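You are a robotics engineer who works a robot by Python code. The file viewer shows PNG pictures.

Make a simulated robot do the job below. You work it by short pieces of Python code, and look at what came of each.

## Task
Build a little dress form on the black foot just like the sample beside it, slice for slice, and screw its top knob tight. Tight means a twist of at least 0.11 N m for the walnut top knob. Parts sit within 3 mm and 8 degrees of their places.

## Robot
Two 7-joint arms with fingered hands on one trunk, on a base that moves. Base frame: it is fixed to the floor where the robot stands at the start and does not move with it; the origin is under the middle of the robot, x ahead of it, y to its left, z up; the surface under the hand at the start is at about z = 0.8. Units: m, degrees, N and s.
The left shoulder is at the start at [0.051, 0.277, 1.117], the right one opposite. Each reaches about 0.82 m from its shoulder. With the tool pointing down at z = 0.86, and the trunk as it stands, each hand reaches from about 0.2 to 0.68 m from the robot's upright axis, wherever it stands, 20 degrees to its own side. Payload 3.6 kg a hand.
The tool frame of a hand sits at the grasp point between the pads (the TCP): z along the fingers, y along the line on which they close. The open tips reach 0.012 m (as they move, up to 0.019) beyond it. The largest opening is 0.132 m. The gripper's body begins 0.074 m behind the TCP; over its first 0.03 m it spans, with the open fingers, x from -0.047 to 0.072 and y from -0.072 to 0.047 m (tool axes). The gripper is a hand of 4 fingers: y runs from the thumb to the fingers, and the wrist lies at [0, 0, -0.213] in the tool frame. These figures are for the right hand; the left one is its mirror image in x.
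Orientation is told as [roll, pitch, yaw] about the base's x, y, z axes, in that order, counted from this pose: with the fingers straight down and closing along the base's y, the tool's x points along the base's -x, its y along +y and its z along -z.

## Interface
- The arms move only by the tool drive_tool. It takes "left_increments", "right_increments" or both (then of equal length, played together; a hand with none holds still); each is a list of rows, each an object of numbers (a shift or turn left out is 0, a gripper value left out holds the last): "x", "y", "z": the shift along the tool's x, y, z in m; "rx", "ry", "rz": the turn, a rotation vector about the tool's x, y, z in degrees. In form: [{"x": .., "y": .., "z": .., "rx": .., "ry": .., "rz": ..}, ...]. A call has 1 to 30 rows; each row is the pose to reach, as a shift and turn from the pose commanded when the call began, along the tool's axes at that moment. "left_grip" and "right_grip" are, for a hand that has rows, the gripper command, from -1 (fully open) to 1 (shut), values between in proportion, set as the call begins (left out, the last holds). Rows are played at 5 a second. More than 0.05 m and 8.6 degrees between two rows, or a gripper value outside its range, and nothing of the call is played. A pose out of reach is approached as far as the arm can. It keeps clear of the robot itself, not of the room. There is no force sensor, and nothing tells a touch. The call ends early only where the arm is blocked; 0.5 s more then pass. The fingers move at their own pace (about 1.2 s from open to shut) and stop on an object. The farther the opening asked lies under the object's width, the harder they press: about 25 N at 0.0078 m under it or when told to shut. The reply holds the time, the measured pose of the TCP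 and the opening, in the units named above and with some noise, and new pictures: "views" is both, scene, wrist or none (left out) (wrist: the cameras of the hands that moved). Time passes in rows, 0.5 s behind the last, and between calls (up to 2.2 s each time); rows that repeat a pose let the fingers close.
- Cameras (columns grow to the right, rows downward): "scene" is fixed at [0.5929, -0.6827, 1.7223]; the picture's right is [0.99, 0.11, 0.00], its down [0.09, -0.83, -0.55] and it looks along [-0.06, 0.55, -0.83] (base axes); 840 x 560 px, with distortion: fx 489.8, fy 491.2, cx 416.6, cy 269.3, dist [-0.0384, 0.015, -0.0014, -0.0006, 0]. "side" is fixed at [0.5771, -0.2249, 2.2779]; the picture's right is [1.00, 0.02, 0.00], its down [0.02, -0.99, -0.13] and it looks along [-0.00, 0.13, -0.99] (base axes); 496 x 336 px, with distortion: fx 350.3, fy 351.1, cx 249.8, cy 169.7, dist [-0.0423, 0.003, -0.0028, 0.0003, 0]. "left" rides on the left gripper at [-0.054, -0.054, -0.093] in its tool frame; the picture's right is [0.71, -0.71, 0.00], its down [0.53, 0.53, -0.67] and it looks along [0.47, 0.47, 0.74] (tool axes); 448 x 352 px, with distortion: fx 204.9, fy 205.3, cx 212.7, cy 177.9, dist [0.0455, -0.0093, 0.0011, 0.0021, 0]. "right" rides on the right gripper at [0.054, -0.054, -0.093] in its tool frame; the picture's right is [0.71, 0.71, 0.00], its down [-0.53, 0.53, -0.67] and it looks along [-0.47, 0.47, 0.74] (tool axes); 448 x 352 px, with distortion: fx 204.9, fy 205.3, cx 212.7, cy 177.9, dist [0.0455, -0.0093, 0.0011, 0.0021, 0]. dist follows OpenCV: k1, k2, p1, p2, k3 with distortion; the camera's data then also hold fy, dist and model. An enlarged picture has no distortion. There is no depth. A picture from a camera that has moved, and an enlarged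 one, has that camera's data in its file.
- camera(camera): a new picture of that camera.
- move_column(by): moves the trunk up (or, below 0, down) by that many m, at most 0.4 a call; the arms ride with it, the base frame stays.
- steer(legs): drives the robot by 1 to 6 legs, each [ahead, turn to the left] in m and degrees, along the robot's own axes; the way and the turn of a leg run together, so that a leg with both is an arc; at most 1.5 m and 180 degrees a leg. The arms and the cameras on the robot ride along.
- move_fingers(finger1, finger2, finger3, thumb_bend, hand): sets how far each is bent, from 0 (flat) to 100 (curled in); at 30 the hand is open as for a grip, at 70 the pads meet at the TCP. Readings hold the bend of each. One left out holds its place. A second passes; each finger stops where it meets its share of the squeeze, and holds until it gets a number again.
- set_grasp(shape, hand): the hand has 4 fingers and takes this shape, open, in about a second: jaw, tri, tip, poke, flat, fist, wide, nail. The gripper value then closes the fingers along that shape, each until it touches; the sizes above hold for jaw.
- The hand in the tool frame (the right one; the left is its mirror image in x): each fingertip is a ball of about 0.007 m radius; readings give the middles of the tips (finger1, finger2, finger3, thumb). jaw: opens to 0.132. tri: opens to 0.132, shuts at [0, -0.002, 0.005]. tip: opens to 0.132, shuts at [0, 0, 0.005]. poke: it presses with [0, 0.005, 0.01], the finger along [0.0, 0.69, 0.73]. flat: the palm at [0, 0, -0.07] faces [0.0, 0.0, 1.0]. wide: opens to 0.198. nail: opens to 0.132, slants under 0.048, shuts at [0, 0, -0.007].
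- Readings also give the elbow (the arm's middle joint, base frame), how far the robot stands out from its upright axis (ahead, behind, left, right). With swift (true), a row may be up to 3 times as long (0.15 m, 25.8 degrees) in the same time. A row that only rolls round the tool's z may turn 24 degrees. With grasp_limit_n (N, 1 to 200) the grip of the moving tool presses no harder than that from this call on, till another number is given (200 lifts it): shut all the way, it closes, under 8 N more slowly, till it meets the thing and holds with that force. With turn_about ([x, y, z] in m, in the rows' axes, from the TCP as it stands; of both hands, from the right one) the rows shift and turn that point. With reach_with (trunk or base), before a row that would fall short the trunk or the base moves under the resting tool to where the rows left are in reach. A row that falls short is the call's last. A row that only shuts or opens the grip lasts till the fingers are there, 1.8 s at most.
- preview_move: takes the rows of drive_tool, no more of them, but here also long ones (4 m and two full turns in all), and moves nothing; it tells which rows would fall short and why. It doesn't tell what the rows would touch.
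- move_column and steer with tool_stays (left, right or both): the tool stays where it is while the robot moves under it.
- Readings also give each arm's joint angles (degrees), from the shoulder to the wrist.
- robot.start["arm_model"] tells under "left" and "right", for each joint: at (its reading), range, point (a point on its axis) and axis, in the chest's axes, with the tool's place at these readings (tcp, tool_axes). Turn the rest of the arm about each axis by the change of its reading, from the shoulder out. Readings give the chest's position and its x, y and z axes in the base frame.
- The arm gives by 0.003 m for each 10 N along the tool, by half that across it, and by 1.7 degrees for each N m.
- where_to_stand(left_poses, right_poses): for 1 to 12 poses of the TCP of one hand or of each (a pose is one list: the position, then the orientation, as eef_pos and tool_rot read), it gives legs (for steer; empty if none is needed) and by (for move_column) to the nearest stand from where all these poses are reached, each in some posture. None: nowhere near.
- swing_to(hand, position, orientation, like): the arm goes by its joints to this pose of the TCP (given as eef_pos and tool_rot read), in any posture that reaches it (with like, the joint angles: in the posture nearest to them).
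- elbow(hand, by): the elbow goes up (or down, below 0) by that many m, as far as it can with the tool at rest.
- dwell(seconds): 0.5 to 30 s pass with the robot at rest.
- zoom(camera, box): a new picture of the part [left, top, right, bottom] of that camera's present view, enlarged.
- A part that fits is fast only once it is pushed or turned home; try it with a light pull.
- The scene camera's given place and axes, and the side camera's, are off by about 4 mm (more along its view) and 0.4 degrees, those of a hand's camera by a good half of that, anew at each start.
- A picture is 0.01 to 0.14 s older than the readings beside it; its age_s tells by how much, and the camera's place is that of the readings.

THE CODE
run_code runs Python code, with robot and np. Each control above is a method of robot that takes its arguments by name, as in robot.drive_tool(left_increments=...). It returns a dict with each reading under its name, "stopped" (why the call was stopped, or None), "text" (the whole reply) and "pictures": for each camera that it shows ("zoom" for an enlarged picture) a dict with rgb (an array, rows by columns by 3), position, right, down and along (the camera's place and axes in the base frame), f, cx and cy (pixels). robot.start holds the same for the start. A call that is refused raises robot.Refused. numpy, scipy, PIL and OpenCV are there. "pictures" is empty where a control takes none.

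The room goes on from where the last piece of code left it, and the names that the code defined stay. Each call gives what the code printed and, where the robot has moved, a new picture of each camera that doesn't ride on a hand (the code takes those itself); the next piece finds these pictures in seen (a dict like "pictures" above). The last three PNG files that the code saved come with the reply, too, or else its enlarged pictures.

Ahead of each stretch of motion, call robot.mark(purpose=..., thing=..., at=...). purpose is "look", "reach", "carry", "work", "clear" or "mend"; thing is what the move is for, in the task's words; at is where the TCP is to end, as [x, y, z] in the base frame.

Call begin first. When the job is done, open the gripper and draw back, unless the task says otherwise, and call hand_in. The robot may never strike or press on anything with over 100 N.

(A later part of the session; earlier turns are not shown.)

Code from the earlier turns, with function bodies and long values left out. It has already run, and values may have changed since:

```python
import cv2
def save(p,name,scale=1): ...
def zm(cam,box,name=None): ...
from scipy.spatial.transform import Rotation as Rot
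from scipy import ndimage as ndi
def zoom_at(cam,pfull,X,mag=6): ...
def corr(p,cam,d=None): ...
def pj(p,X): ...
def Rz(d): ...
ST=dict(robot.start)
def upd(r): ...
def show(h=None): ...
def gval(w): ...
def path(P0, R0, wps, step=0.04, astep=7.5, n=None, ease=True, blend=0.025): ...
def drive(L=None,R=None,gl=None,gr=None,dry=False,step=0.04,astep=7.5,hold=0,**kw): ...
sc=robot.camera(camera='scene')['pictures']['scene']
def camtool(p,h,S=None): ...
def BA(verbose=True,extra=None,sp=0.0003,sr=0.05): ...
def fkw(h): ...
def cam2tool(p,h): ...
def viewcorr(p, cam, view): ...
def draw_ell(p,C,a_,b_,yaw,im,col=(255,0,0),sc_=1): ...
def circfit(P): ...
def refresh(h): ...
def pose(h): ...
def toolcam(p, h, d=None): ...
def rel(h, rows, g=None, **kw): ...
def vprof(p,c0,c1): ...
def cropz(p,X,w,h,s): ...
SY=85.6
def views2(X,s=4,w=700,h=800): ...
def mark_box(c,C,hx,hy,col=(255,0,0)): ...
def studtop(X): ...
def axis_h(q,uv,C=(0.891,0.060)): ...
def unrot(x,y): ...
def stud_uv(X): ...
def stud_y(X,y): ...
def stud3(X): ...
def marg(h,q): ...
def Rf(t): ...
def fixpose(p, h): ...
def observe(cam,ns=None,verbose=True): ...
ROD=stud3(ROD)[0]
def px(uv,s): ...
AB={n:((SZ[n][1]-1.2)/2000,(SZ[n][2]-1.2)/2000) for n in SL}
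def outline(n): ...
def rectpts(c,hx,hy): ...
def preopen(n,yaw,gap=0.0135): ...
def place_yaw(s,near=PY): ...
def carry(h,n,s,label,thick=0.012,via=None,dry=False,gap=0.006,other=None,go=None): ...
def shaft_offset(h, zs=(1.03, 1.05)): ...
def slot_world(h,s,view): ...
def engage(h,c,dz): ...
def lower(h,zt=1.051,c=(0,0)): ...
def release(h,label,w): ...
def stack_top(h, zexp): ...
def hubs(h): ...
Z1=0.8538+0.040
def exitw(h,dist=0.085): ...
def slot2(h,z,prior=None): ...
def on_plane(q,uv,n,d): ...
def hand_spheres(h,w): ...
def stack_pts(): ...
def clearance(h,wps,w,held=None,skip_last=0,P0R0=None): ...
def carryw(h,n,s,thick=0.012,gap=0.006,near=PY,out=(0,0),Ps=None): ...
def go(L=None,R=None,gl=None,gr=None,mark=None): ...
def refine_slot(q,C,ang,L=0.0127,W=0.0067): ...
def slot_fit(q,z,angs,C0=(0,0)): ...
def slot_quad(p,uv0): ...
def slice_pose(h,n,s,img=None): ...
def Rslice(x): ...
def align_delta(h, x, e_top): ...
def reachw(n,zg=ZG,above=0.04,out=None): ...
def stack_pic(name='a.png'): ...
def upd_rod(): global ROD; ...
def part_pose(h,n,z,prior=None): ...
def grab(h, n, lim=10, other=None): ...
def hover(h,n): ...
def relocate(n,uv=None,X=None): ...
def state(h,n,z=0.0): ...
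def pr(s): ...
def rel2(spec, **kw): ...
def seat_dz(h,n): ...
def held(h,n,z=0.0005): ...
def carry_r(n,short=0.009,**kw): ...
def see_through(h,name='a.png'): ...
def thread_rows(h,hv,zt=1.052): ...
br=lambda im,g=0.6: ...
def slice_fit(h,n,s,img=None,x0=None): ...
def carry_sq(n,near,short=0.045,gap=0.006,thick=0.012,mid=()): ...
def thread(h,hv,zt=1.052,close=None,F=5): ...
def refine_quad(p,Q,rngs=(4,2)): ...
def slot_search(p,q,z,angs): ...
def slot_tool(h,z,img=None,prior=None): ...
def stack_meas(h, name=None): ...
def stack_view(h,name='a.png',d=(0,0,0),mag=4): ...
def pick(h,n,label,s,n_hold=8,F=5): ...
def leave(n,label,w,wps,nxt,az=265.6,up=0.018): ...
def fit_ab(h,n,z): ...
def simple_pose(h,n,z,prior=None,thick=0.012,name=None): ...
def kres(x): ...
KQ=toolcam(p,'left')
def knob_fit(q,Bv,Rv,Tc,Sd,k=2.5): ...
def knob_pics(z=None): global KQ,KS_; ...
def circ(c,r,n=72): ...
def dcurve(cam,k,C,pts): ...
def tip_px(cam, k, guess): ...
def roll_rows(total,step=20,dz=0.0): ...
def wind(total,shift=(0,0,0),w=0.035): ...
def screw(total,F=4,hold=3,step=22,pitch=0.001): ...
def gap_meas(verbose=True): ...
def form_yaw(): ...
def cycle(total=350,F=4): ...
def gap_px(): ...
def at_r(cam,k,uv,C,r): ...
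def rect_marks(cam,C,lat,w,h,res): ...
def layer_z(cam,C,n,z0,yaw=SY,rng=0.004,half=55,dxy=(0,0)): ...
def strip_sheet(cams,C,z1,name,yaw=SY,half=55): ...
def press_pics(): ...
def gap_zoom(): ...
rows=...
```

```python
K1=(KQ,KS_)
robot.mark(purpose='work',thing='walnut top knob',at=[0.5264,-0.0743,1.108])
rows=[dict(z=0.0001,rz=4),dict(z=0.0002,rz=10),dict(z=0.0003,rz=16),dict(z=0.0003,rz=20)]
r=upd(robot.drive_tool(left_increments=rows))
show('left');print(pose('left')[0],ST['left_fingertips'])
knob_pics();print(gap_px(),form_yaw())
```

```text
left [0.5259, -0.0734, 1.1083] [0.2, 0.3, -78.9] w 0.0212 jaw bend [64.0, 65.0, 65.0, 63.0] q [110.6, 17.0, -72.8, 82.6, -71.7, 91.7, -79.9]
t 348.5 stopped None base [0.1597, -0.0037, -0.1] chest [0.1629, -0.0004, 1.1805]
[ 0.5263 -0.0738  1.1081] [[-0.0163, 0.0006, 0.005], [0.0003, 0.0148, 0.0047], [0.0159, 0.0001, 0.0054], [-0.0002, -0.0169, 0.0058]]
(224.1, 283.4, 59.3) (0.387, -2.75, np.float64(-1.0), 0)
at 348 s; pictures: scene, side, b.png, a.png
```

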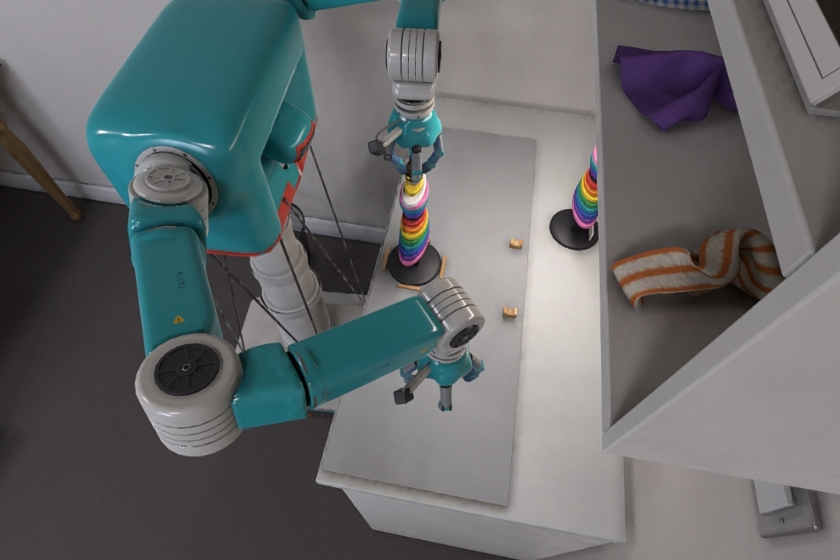

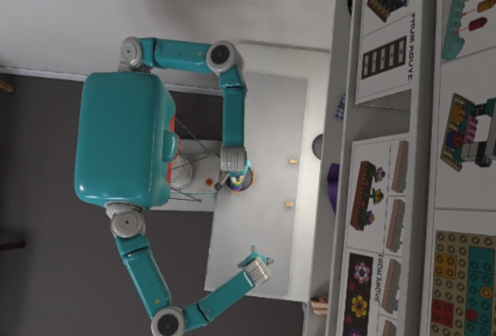

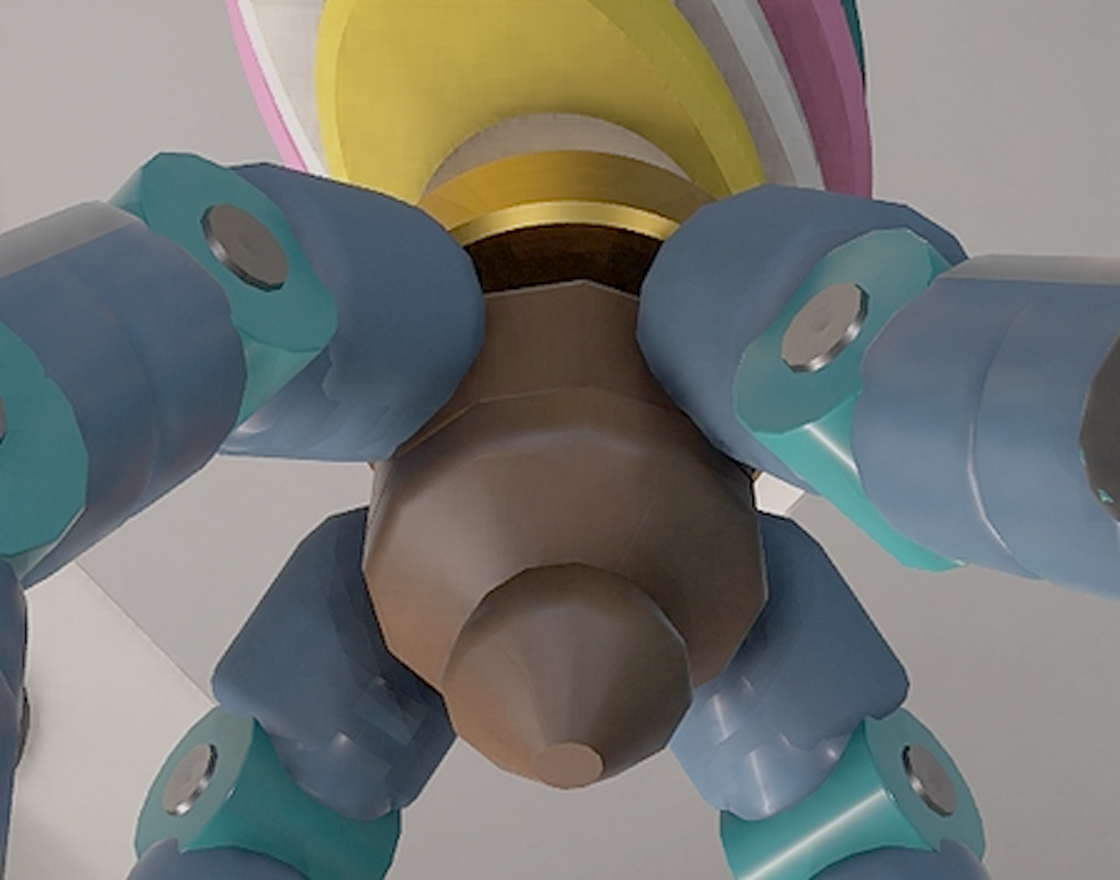

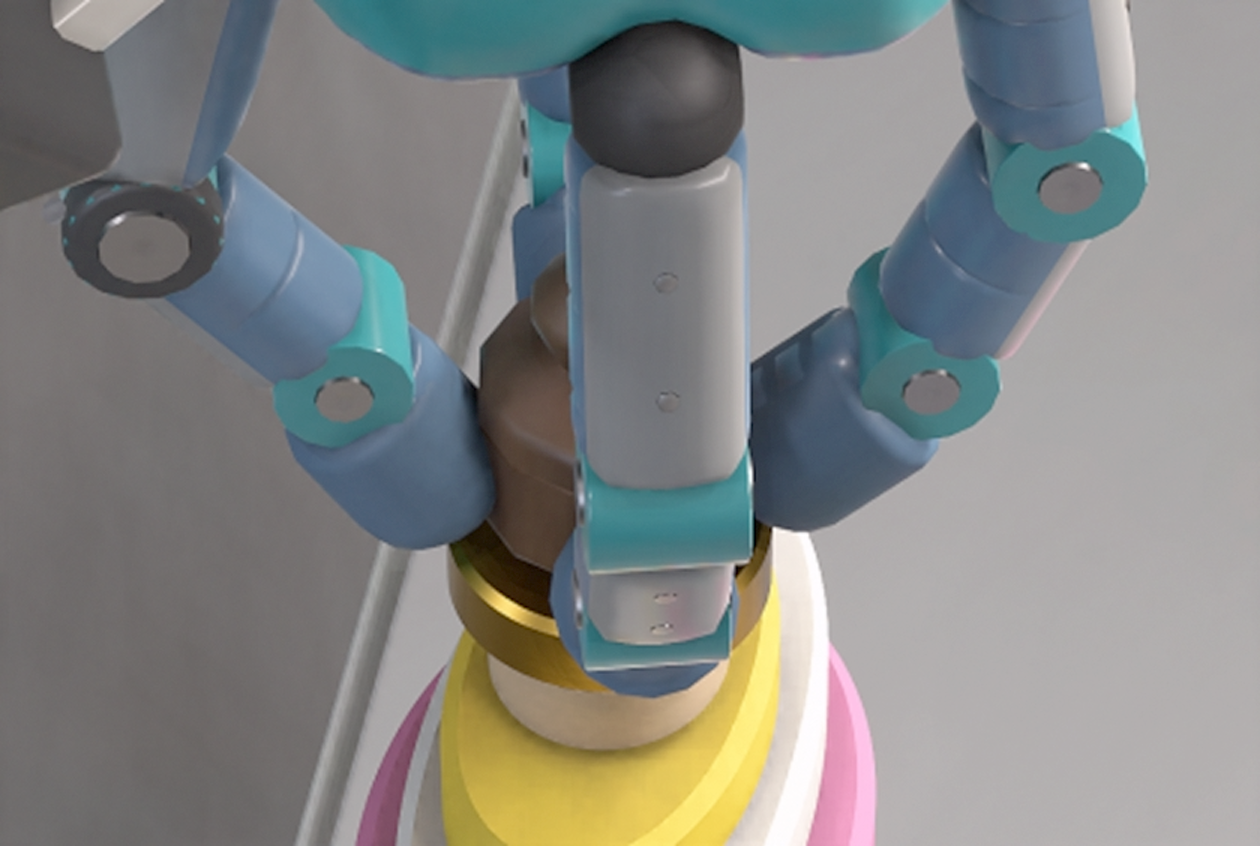

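```python
K2=(KQ,KS_)
robot.mark(purpose='work',thing='walnut top knob',at=[0.5264,-0.074,1.108])
rows=[dict(z=0.00005,rz=0.5),dict(z=0.0001,rz=2),dict(z=0.0001,rz=6),dict(z=0.0002,rz=11),dict(z=0.0002,rz=16),dict(z=0.0003,rz=21),dict(z=0.0003,rz=25)]
r=upd(robot.drive_tool(left_increments=rows,left_grip=1,grasp_limit_n=20,views='wrist'))
W3=r['pictures']['left']
show('left');print(pose('left')[0],ST['left_fingertips'])
knob_pics();print(gap_px(),form_yaw())
```

```text
left [0.5262, -0.0733, 1.1075] [0.1, 0.3, -103.9] w 0.0215 jaw bend [65.0, 66.0, 66.0, 63.0] q [108.8, 16.5, -70.6, 82.7, -73.7, 93.6, -104.2]
t 350.3 stopped None base [0.1597, -0.0037, -0.1] chest [0.163, -0.0004, 1.1805]
[ 0.5265 -0.0739  1.1072] [[-0.0143, 0.0, 0.0046], [0.0003, 0.0128, 0.004], [0.0141, -0.0002, 0.0045], [0.0003, -0.0155, 0.0043]]
(223.2, 284.6, 61.3) (0.213, 4.0, np.float64(-2.0), 1.0)
at 350 s; pictures: scene, side, b.png, a.png
```

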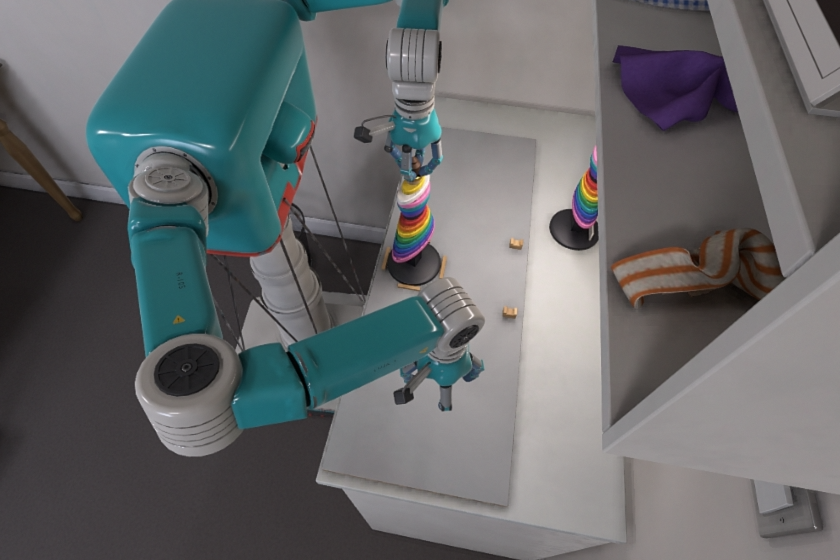

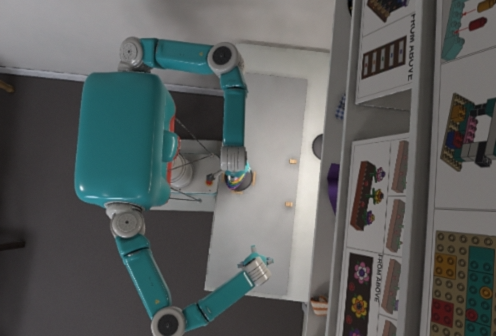

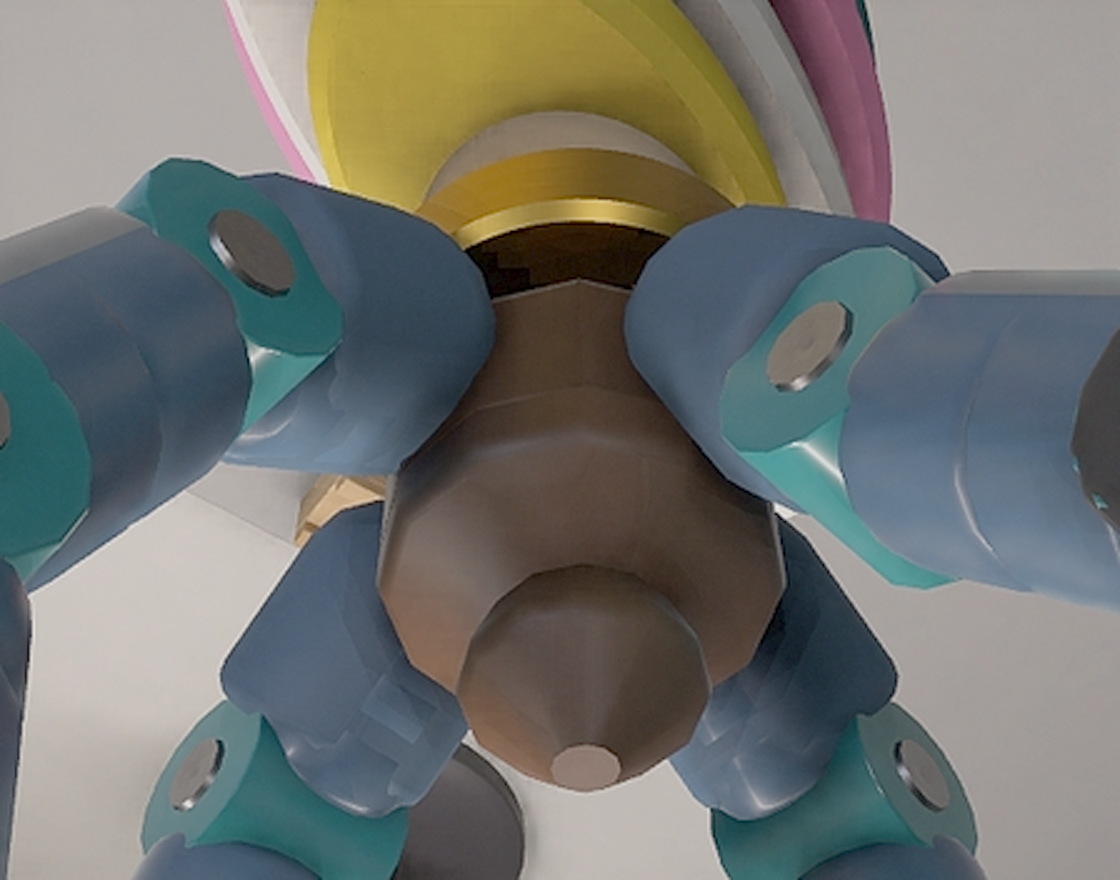

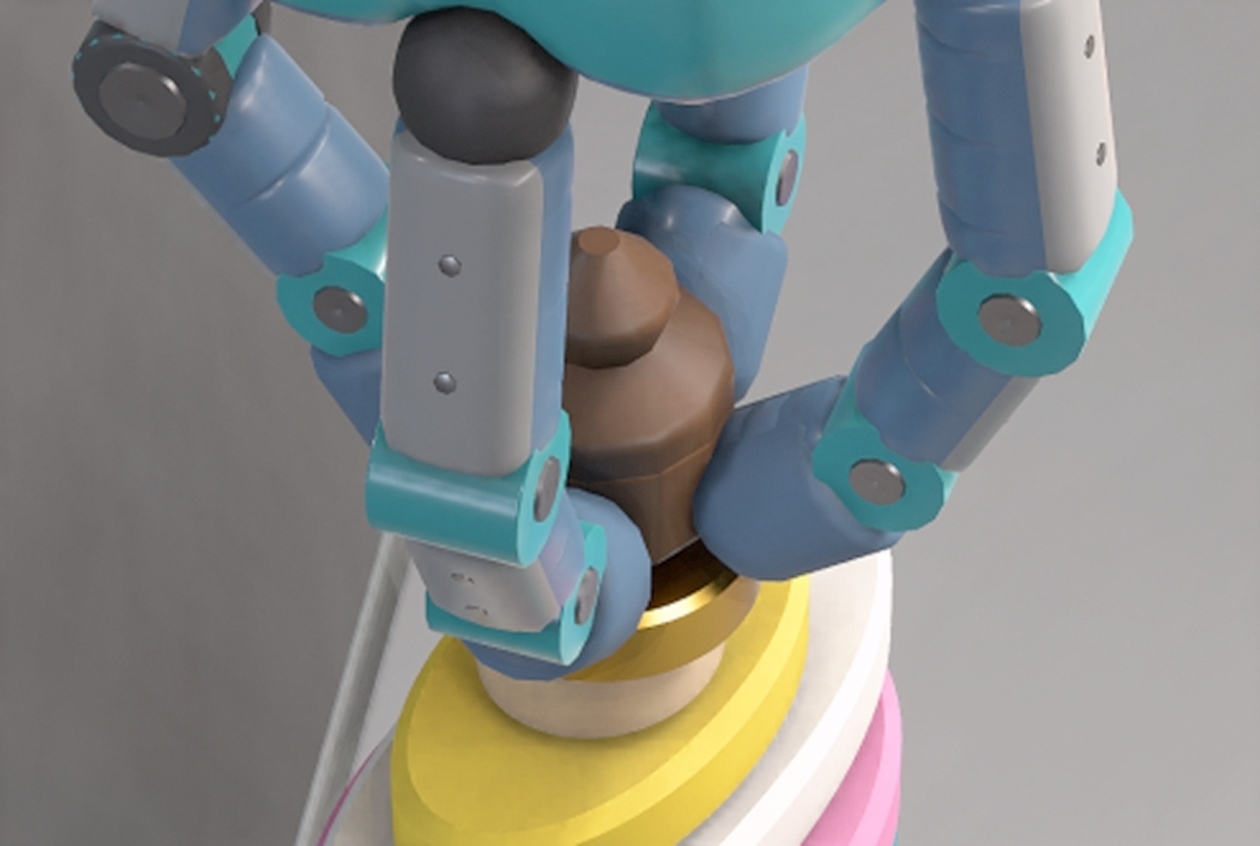

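```python
def form_yaw2(lo=-40,hi=10):
    p=corr(zoom_at('scene',corr(sc,'scene'),np.array([0.525,-0.085,0.90]),6),'scene');f=np.log(ndi.gaussian_filter(p['rgb'].astype(float),(1,1,0))+15)
    G=np.sqrt(np.minimum(np.sqrt((np.gradient(f,axis=0)**2+np.gradient(f,axis=1)**2).sum(2)),0.15));a,b=AB['pinkL'];t=np.linspace(np.radians(105),np.radians(265),60);best=(-1,)
    for an in np.arange(lo,hi+0.1,0.25):
        for dx in np.arange(-0.004,0.0041,0.0005):
            for dy in (-0.003,-0.002,-0.001,0,0.001,0.002,0.003):
                M=np.c_[a*np.cos(t),b*np.sin(t),0*t]@Rz(SY+an).T+[0.5255+dx,-0.0741+dy,Z1+0.002];U=pj(p,M);s_=ndi.map_coordinates(G,[U[:,1],U[:,0]],order=1).mean()
                if s_>best[0]: best=(round(float(s_),3),float(an),round(dx*1000,1),dy*1000)
    return best,p
b_,p=form_yaw2();print(b_,SY)
save(br(cv2.resize(p['rgb'],None,fx=1.4,fy=1.4,interpolation=cv2.INTER_CUBIC),0.6),'a.png')
p=corr(zoom_at('scene',corr(sc,'scene'),np.array([0.525,-0.085,0.83]),7),'scene')
save(br(cv2.resize(p['rgb'],None,fx=1.4,fy=1.4,interpolation=cv2.INTER_CUBIC),0.45),'b.png')
save(br(cv2.resize(W3['rgb'],None,fx=2.5,fy=2.5,interpolation=cv2.INTER_CUBIC),0.7),'c.png')
```

```text
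(0.372, -24.25, np.float64(-2.0), 1.0) 85.6
at 350 s; pictures: a.png, b.png, c.png
```

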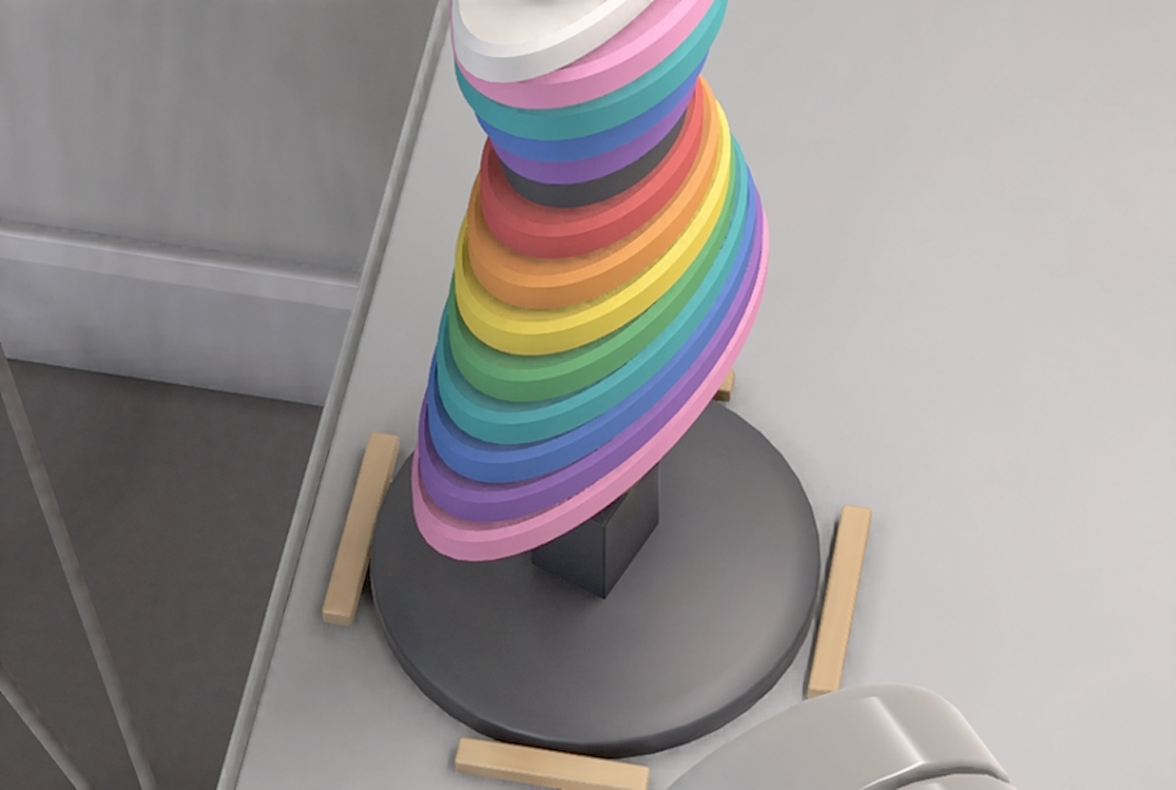

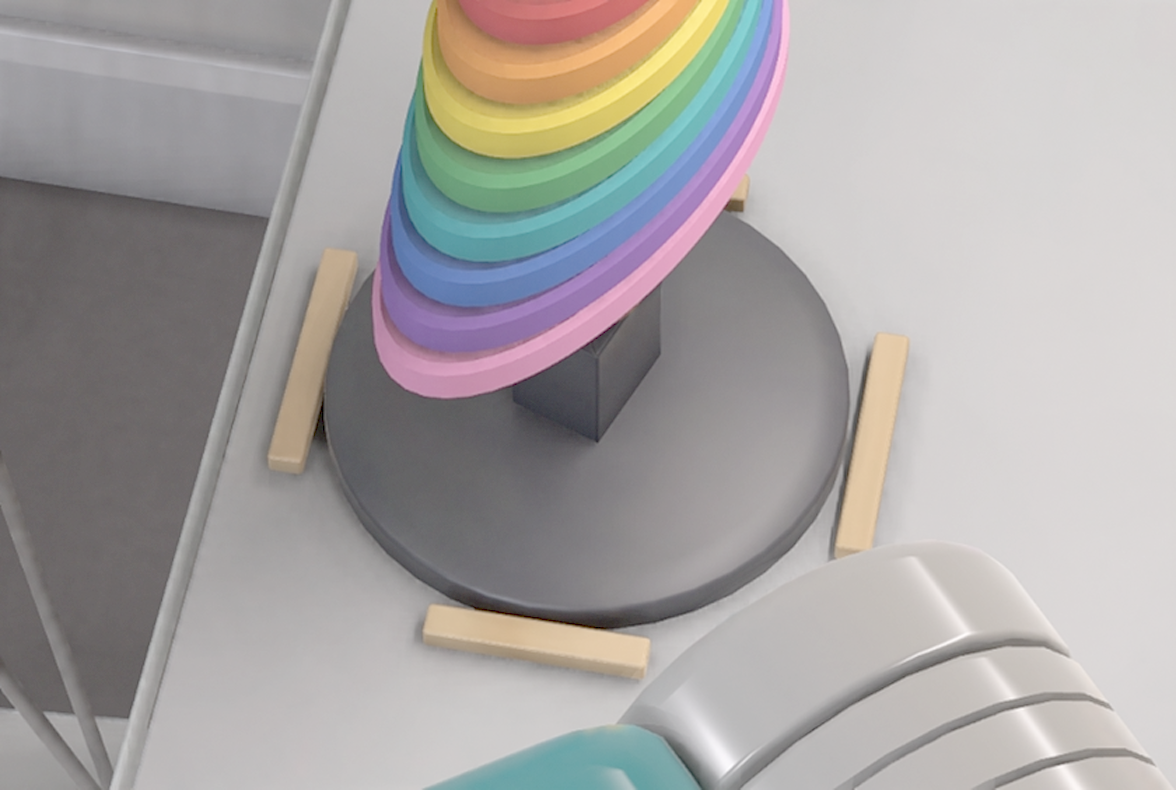

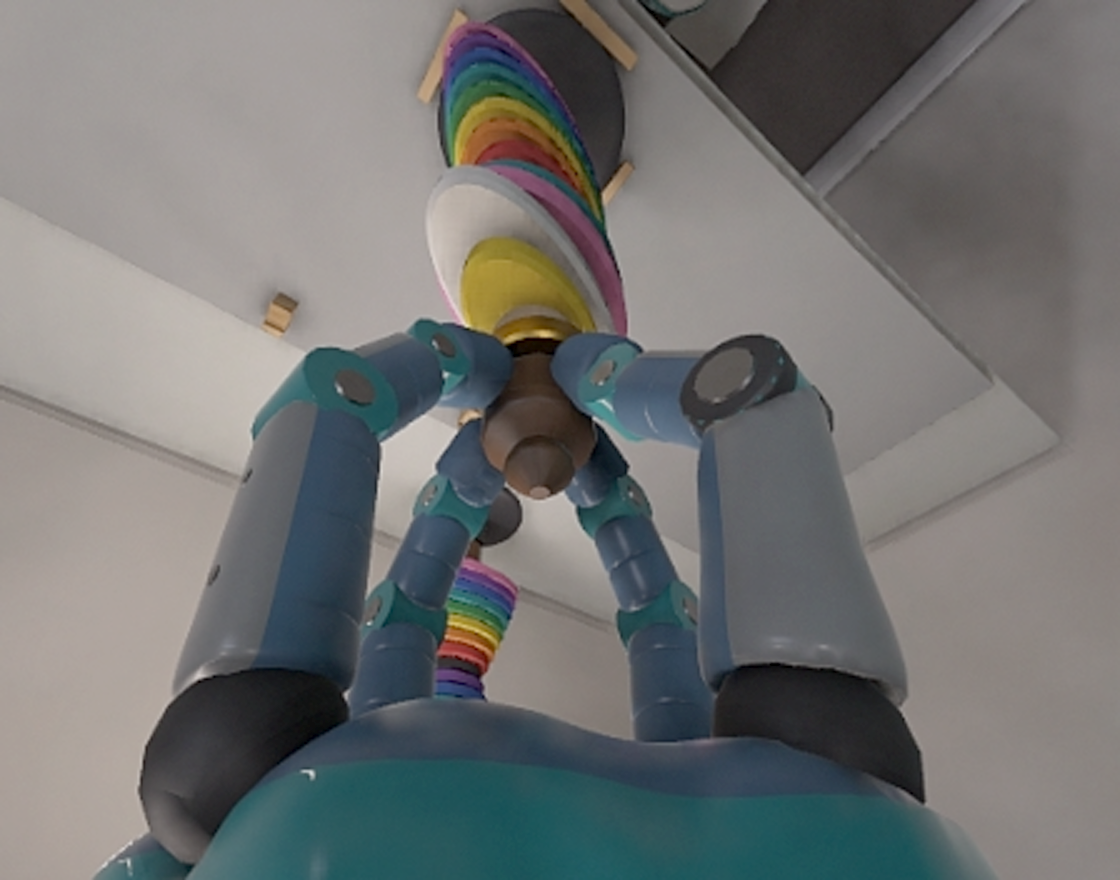

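```python
K3=(KQ,KS_)
robot.mark(purpose='work',thing='walnut top knob',at=[0.5264,-0.074,1.106])
rows=[dict(z=0.002),dict(z=0.004,rz=0.5),dict(z=0.0045,rz=3),dict(z=0.0047,rz=6),dict(z=0.0049,rz=9),dict(z=0.005,rz=11)]
r=upd(robot.drive_tool(left_increments=rows,views='wrist'))
W4=r['pictures']['left']
show('left');print(pose('left')[0],ST['left_fingertips'])
knob_pics();print(gap_px(),form_yaw2(-40,-15)[0])
```

```text
left [0.527, -0.0743, 1.1042] [0.0, 0.2, -114.8] w 0.0225 jaw bend [70.0, 72.0, 69.0, 62.0] q [107.9, 16.2, -69.8, 82.7, -74.7, 94.1, -114.8]
t 351.9 stopped None base [0.1597, -0.0037, -0.1] chest [0.1626, -0.0004, 1.1805]
[ 0.5269 -0.0746  1.1049] [[-0.0098, 0.0, 0.0017], [0.0005, 0.0069, 0.0009], [0.0114, 0.0, 0.0028], [-0.0002, -0.0189, 0.0048]]
(265.1, 303.0, 37.9) (0.37, -25.0, np.float64(-1.5), 3.0)
at 354 s; pictures: scene, side, b.png, a.png
```

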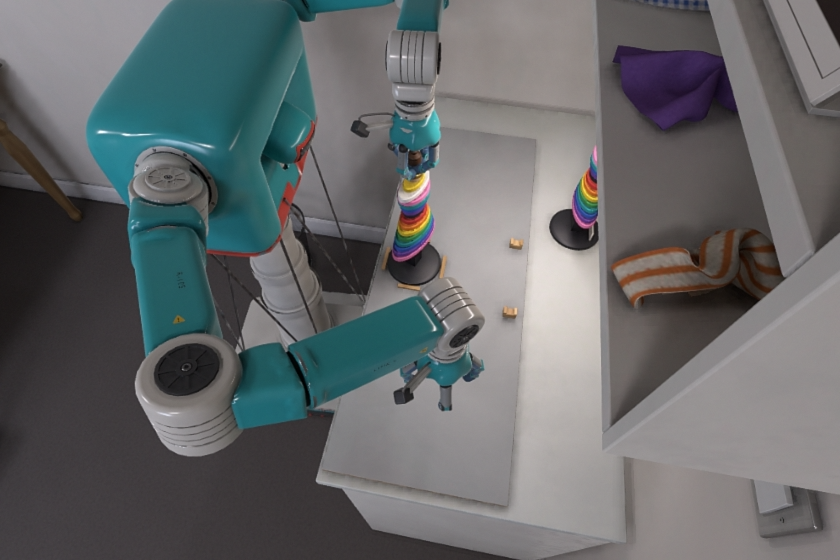

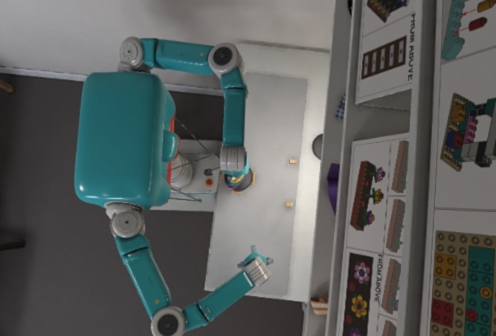

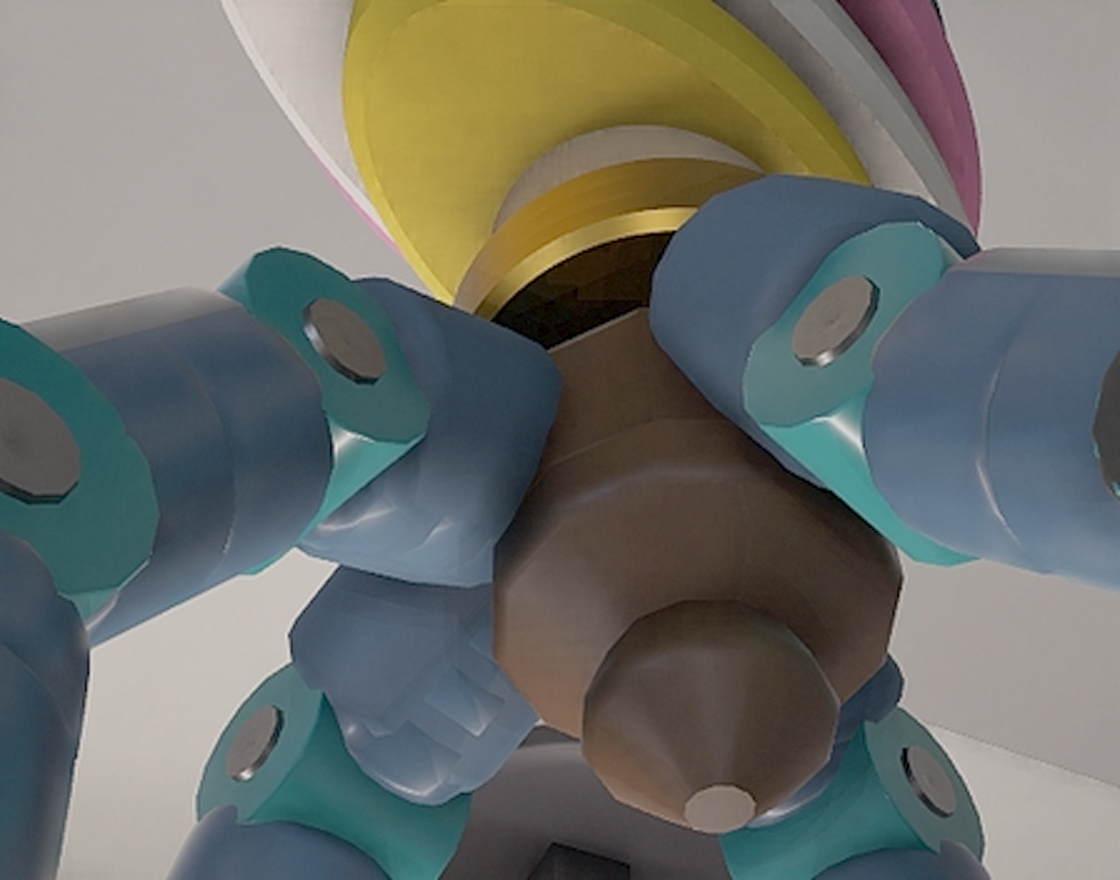

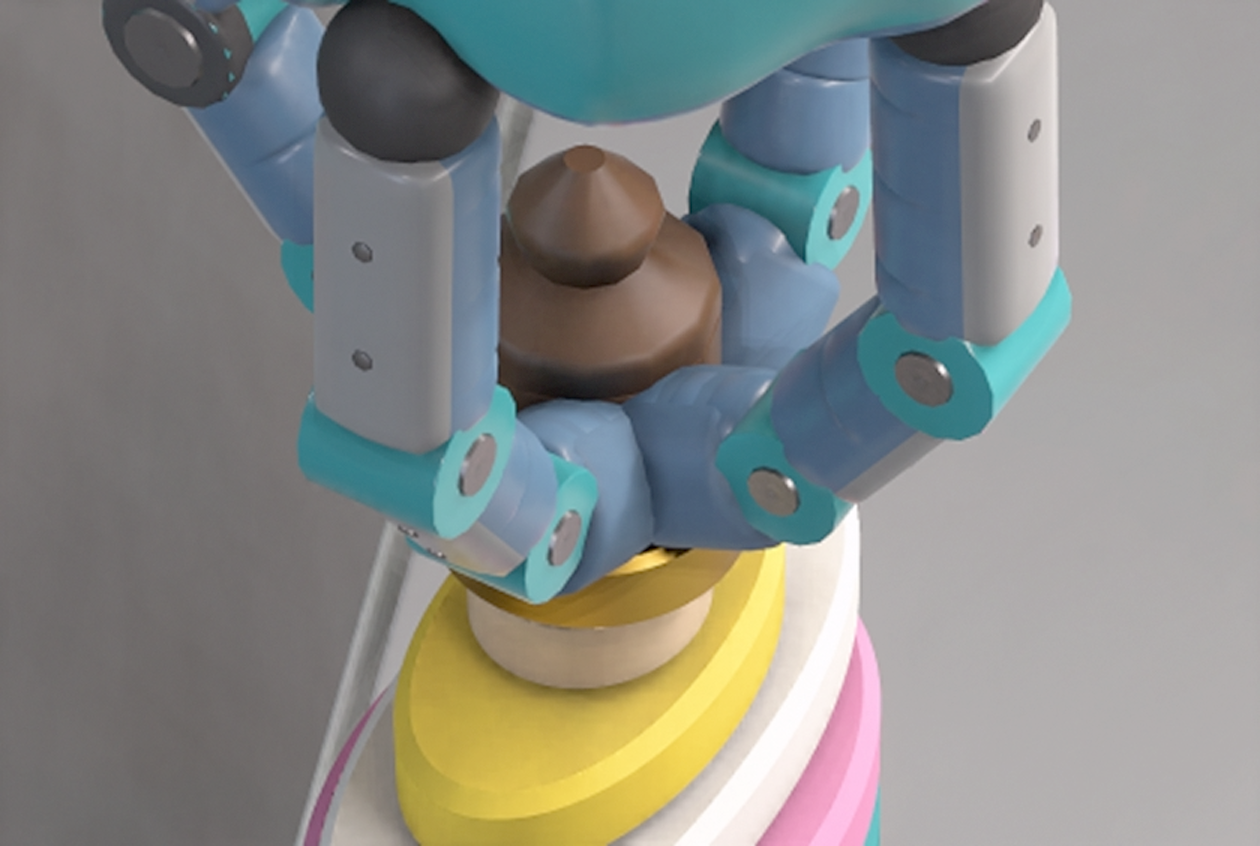

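```python
p=corr(zoom_at('scene',corr(sc,'scene'),np.array([0.525,-0.085,0.93]),3.2),'scene')
save(br(cv2.resize(p['rgb'],None,fx=1.5,fy=1.5,interpolation=cv2.INTER_CUBIC),0.6),'a.png')
p=corr(zoom_at('scene',corr(sc,'scene'),np.array([0.525,-0.085,0.83]),7),'scene')
save(br(cv2.resize(p['rgb'],None,fx=1.4,fy=1.4,interpolation=cv2.INTER_CUBIC),0.45),'b.png')
p=robot.camera(camera='left')['pictures']['left']
save(br(cv2.resize(p['rgb'],None,fx=2.5,fy=2.5,interpolation=cv2.INTER_CUBIC),0.7),'c.png')
```

```text
at 354 s; pictures: a.png, b.png, c.png
```

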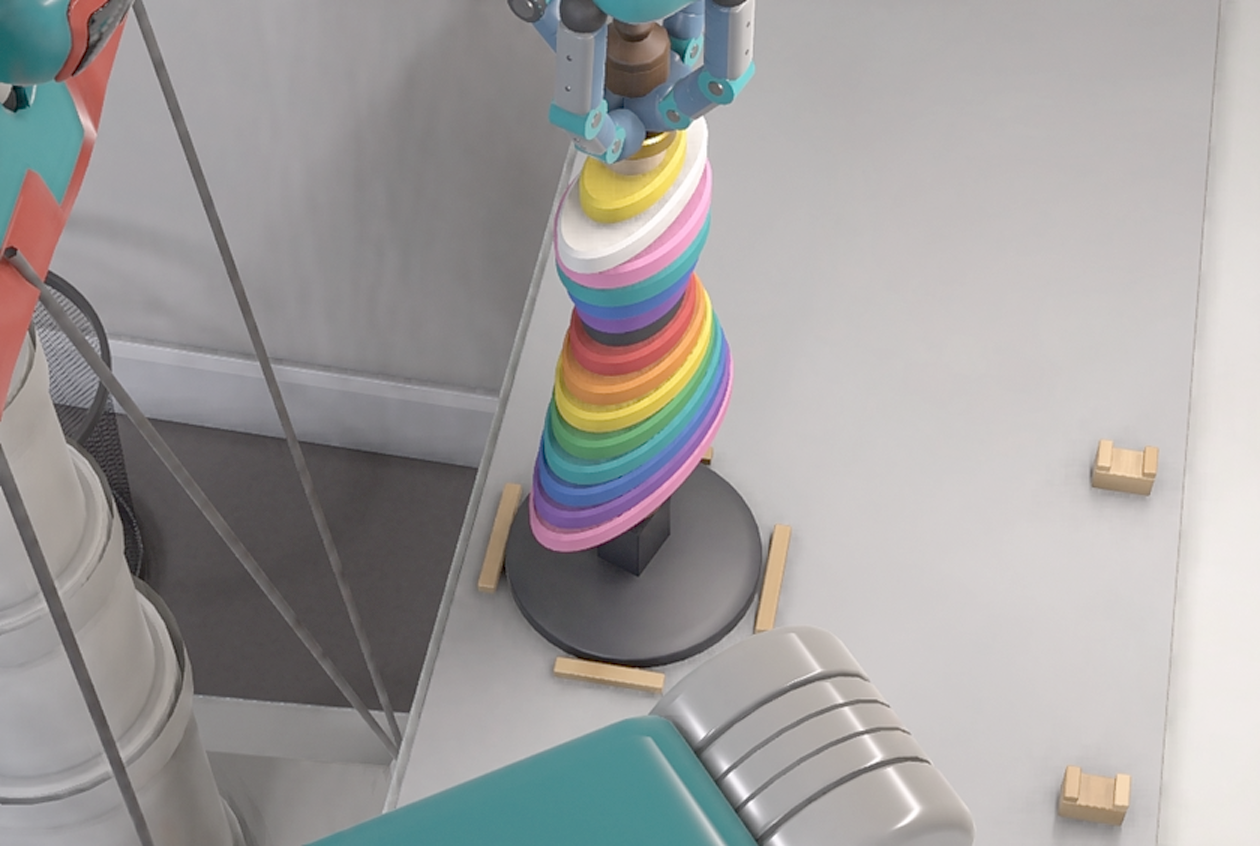

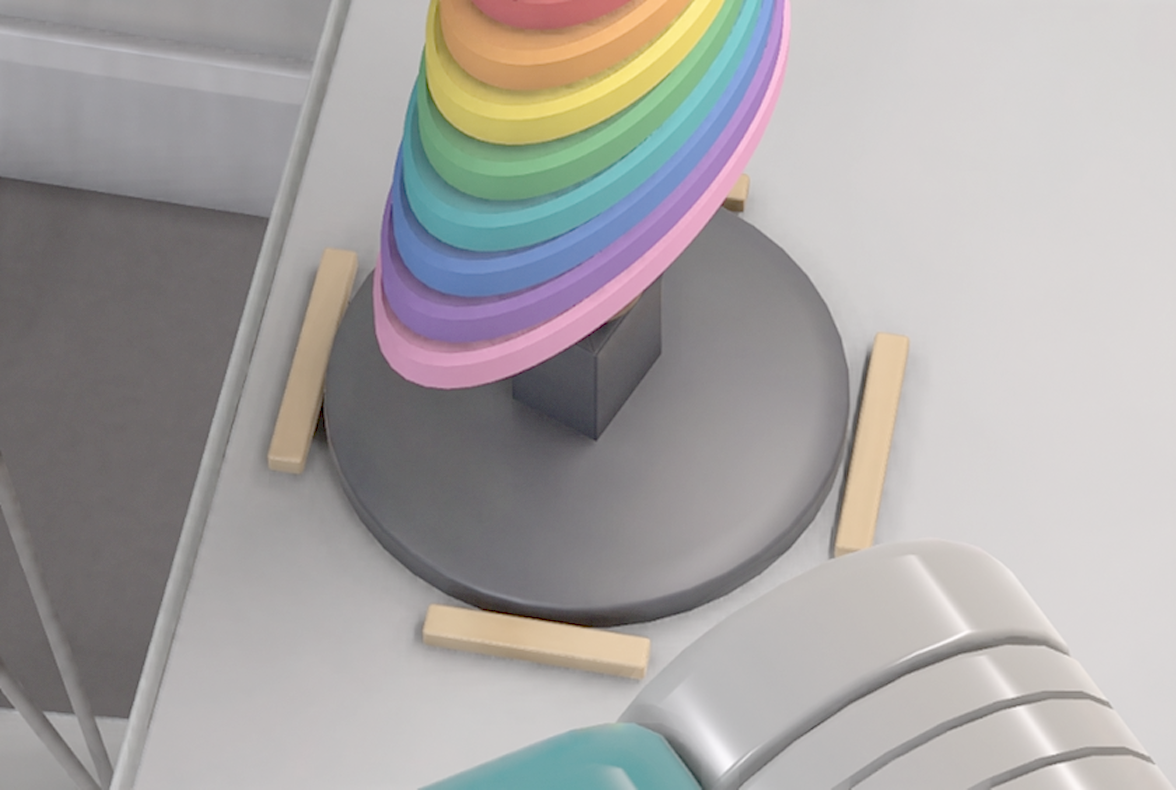

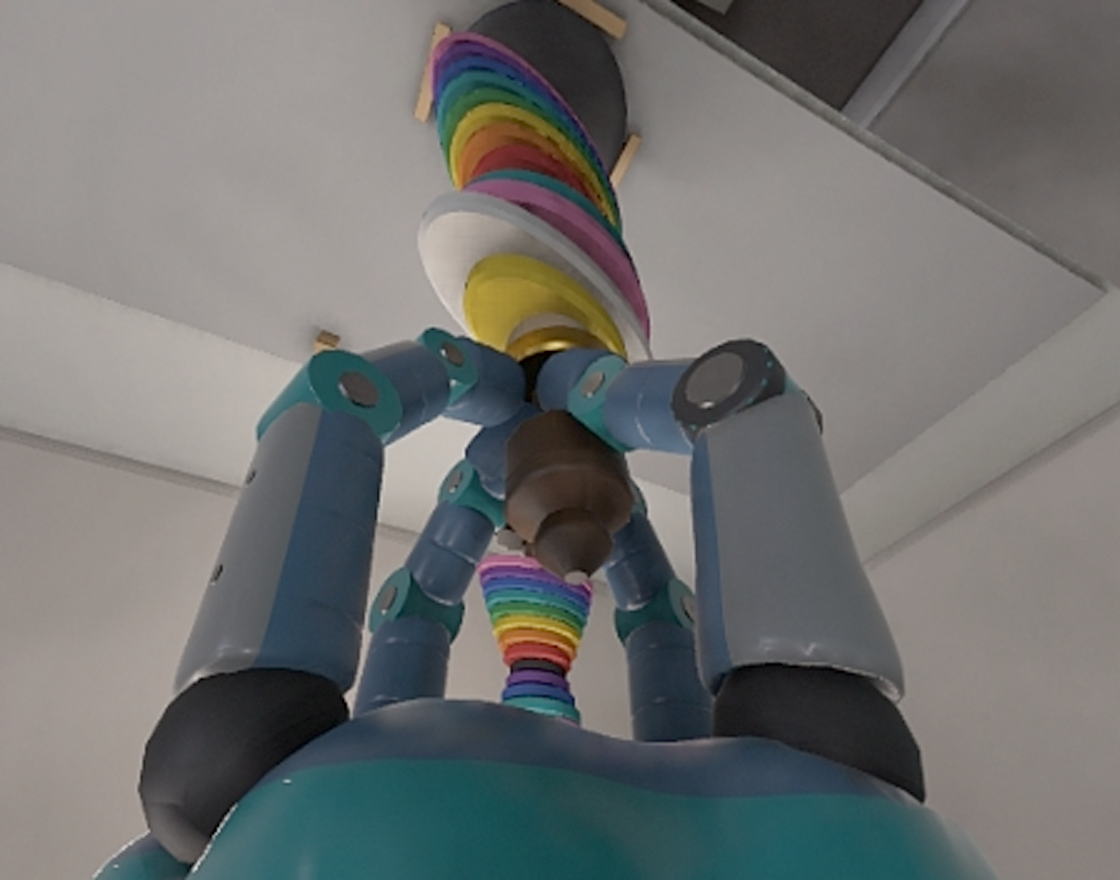

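```python
def yaw_of(p,h='left'):
    P,R=cam2tool(p,h);e=Rot.from_matrix(R@np.diag([-1,1,-1])).as_euler('xyz',degrees=True);return np.r_[P*1000,e]
A=np.array([yaw_of(robot.camera(camera='left')['pictures']['left']) for i in range(8)])
print(np.round(A,2))
print(np.round(yaw_of(W3),2),np.round(yaw_of(W4),2))
r=robot.camera(camera='left');print(r['text'][:600]);print(r.keys())
p=zm('left',[150,100,290,210]);save(br(cv2.resize(p['rgb'],None,fx=2.5,fy=2.5,interpolation=cv2.INTER_CUBIC),0.5),'b.png')
KS_=corr(zoom_at('scene',corr(sc,'scene'),np.r_[ROD[:2],1.115],12),'scene')
save(br(cv2.resize(KS_['rgb'],None,fx=1.5,fy=1.5,interpolation=cv2.INTER_CUBIC),0.6),'a.png')
```

```text
[[ 528.81  -72.9  1105.37    0.42    0.71 -114.89]
 [ 528.81  -72.9  1105.37    0.42    0.71 -114.89]
 [ 528.81  -72.9  1105.37    0.42    0.71 -114.89]
 [ 528.81  -72.9  1105.37    0.42    0.71 -114.89]
 [ 528.81  -72.9  1105.37    0.42    0.71 -114.89]
 [ 528.81  -72.9  1105.37    0.42    0.71 -114.89]
 [ 528.81  -72.9  1105.37    0.42    0.71 -114.89]
 [ 528.81  -72.9  1105.37    0.42    0.71 -114.89]]
[ 526.86  -74.47 1106.88    0.02    0.28 -103.94] [ 527.92  -74.46 1103.97   -0.03    0.21 -114.69]
taken
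dict_keys(['stopped', 'text', 'taken', 'pictures'])
at 354 s; pictures: b.png, a.png
```

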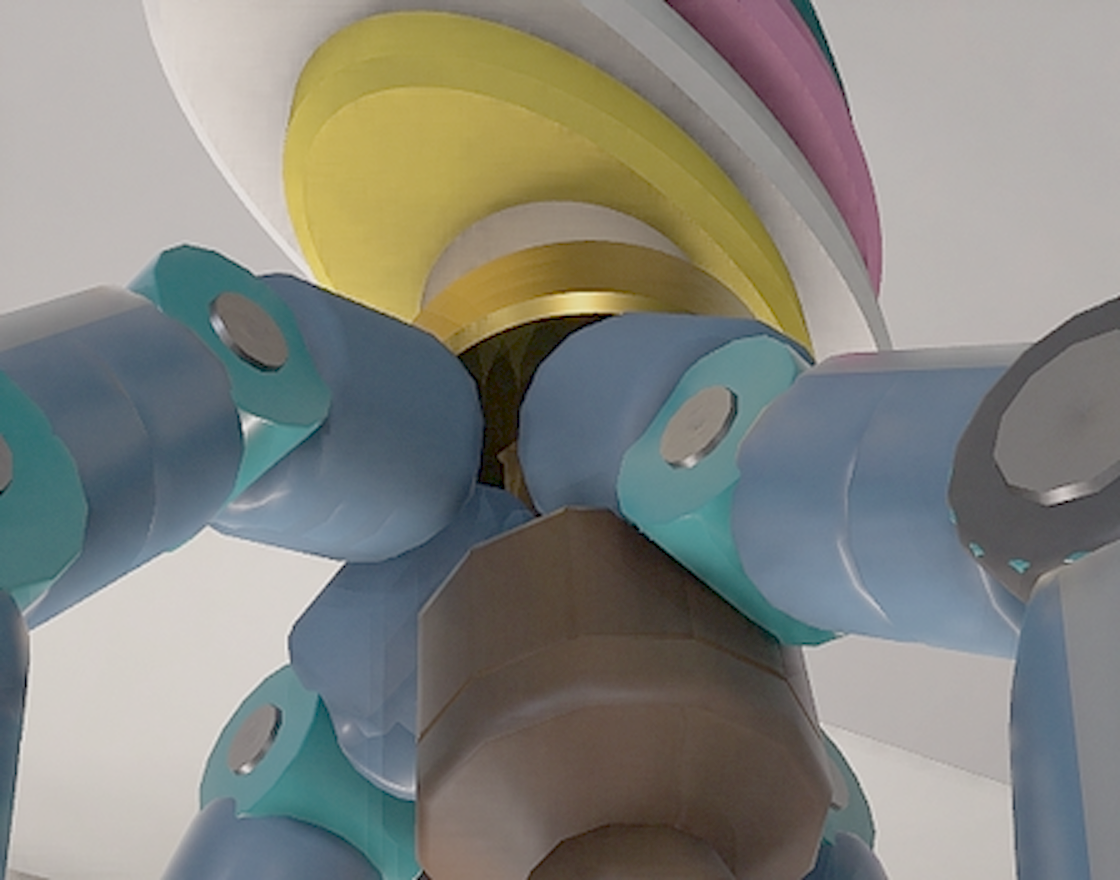

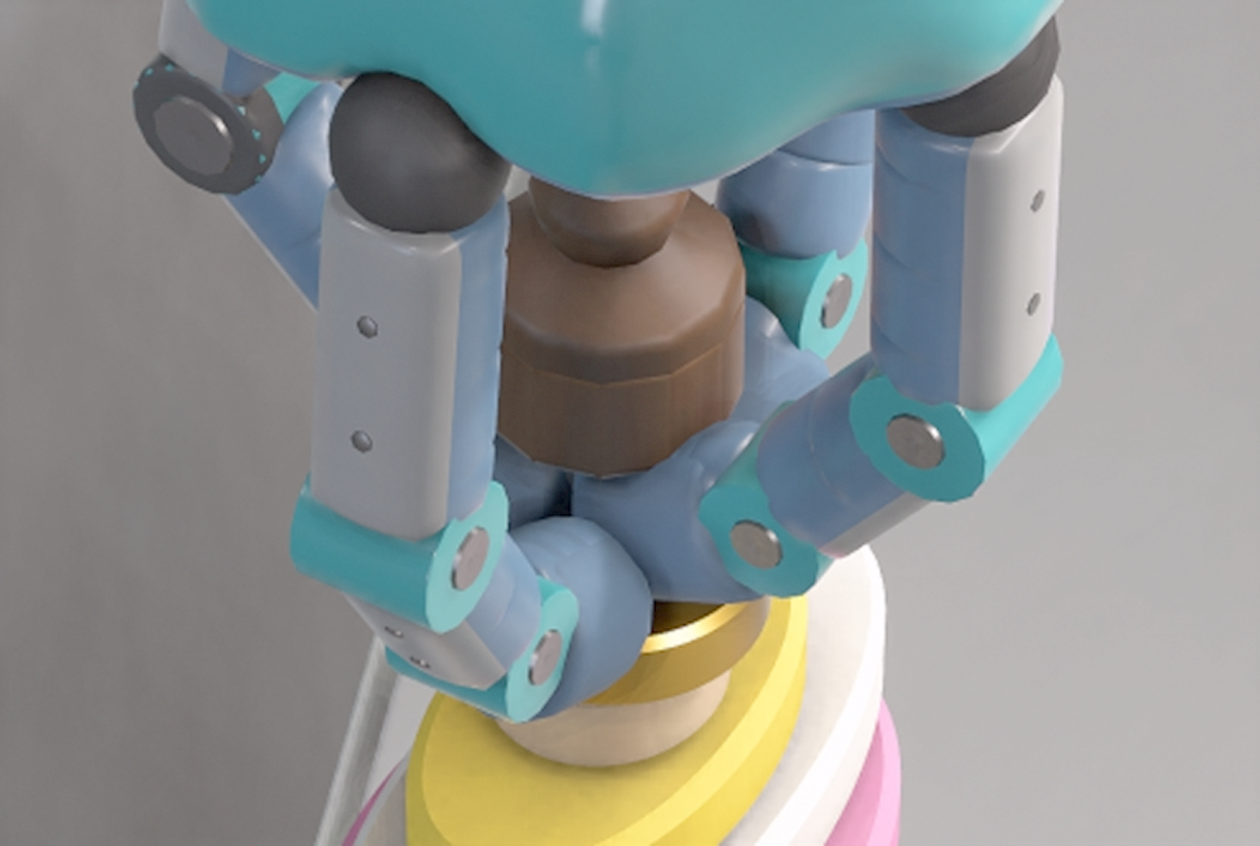

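```python
W4b=robot.camera(camera='left')['pictures']['left']
robot.mark(purpose='mend',thing='walnut top knob',at=[0.5265,-0.074,1.109])
r=upd(robot.drive_tool(left_increments=[dict(z=-0.001),dict(z=-0.003),dict(z=-0.005)],left_grip=gval(0.042),views='wrist'))
W5=r['pictures']['left']
show('left');print(pose('left')[0],ST['left_fingertips'],np.round(yaw_of(W5),2))
knob_pics();print(gap_px(),form_yaw2(-40,-15)[0])
```

```text
left [0.5267, -0.0735, 1.1083] [0.1, 0.4, -115.2] w 0.0423 jaw bend [59.0, 60.0, 58.0, 56.0] q [108.2, 16.3, -69.7, 82.6, -74.6, 94.3, -115.1]
t 355.2 stopped None base [0.1597, -0.0037, -0.1] chest [0.1629, -0.0004, 1.1805]
[ 0.5272 -0.0736  1.1084] [[-0.025, 0.0, 0.0054], [-0.0001, 0.0229, 0.0044], [0.0266, -0.0006, 0.0047], [0.0002, -0.0278, 0.0057]] [ 527.75  -73.71 1108.45   -0.05    0.31 -115.1 ]
(243.6, 301.2, 57.7) (0.372, -24.0, np.float64(-2.0), 3.0)
at 355 s; pictures: scene, side, b.png, a.png
```

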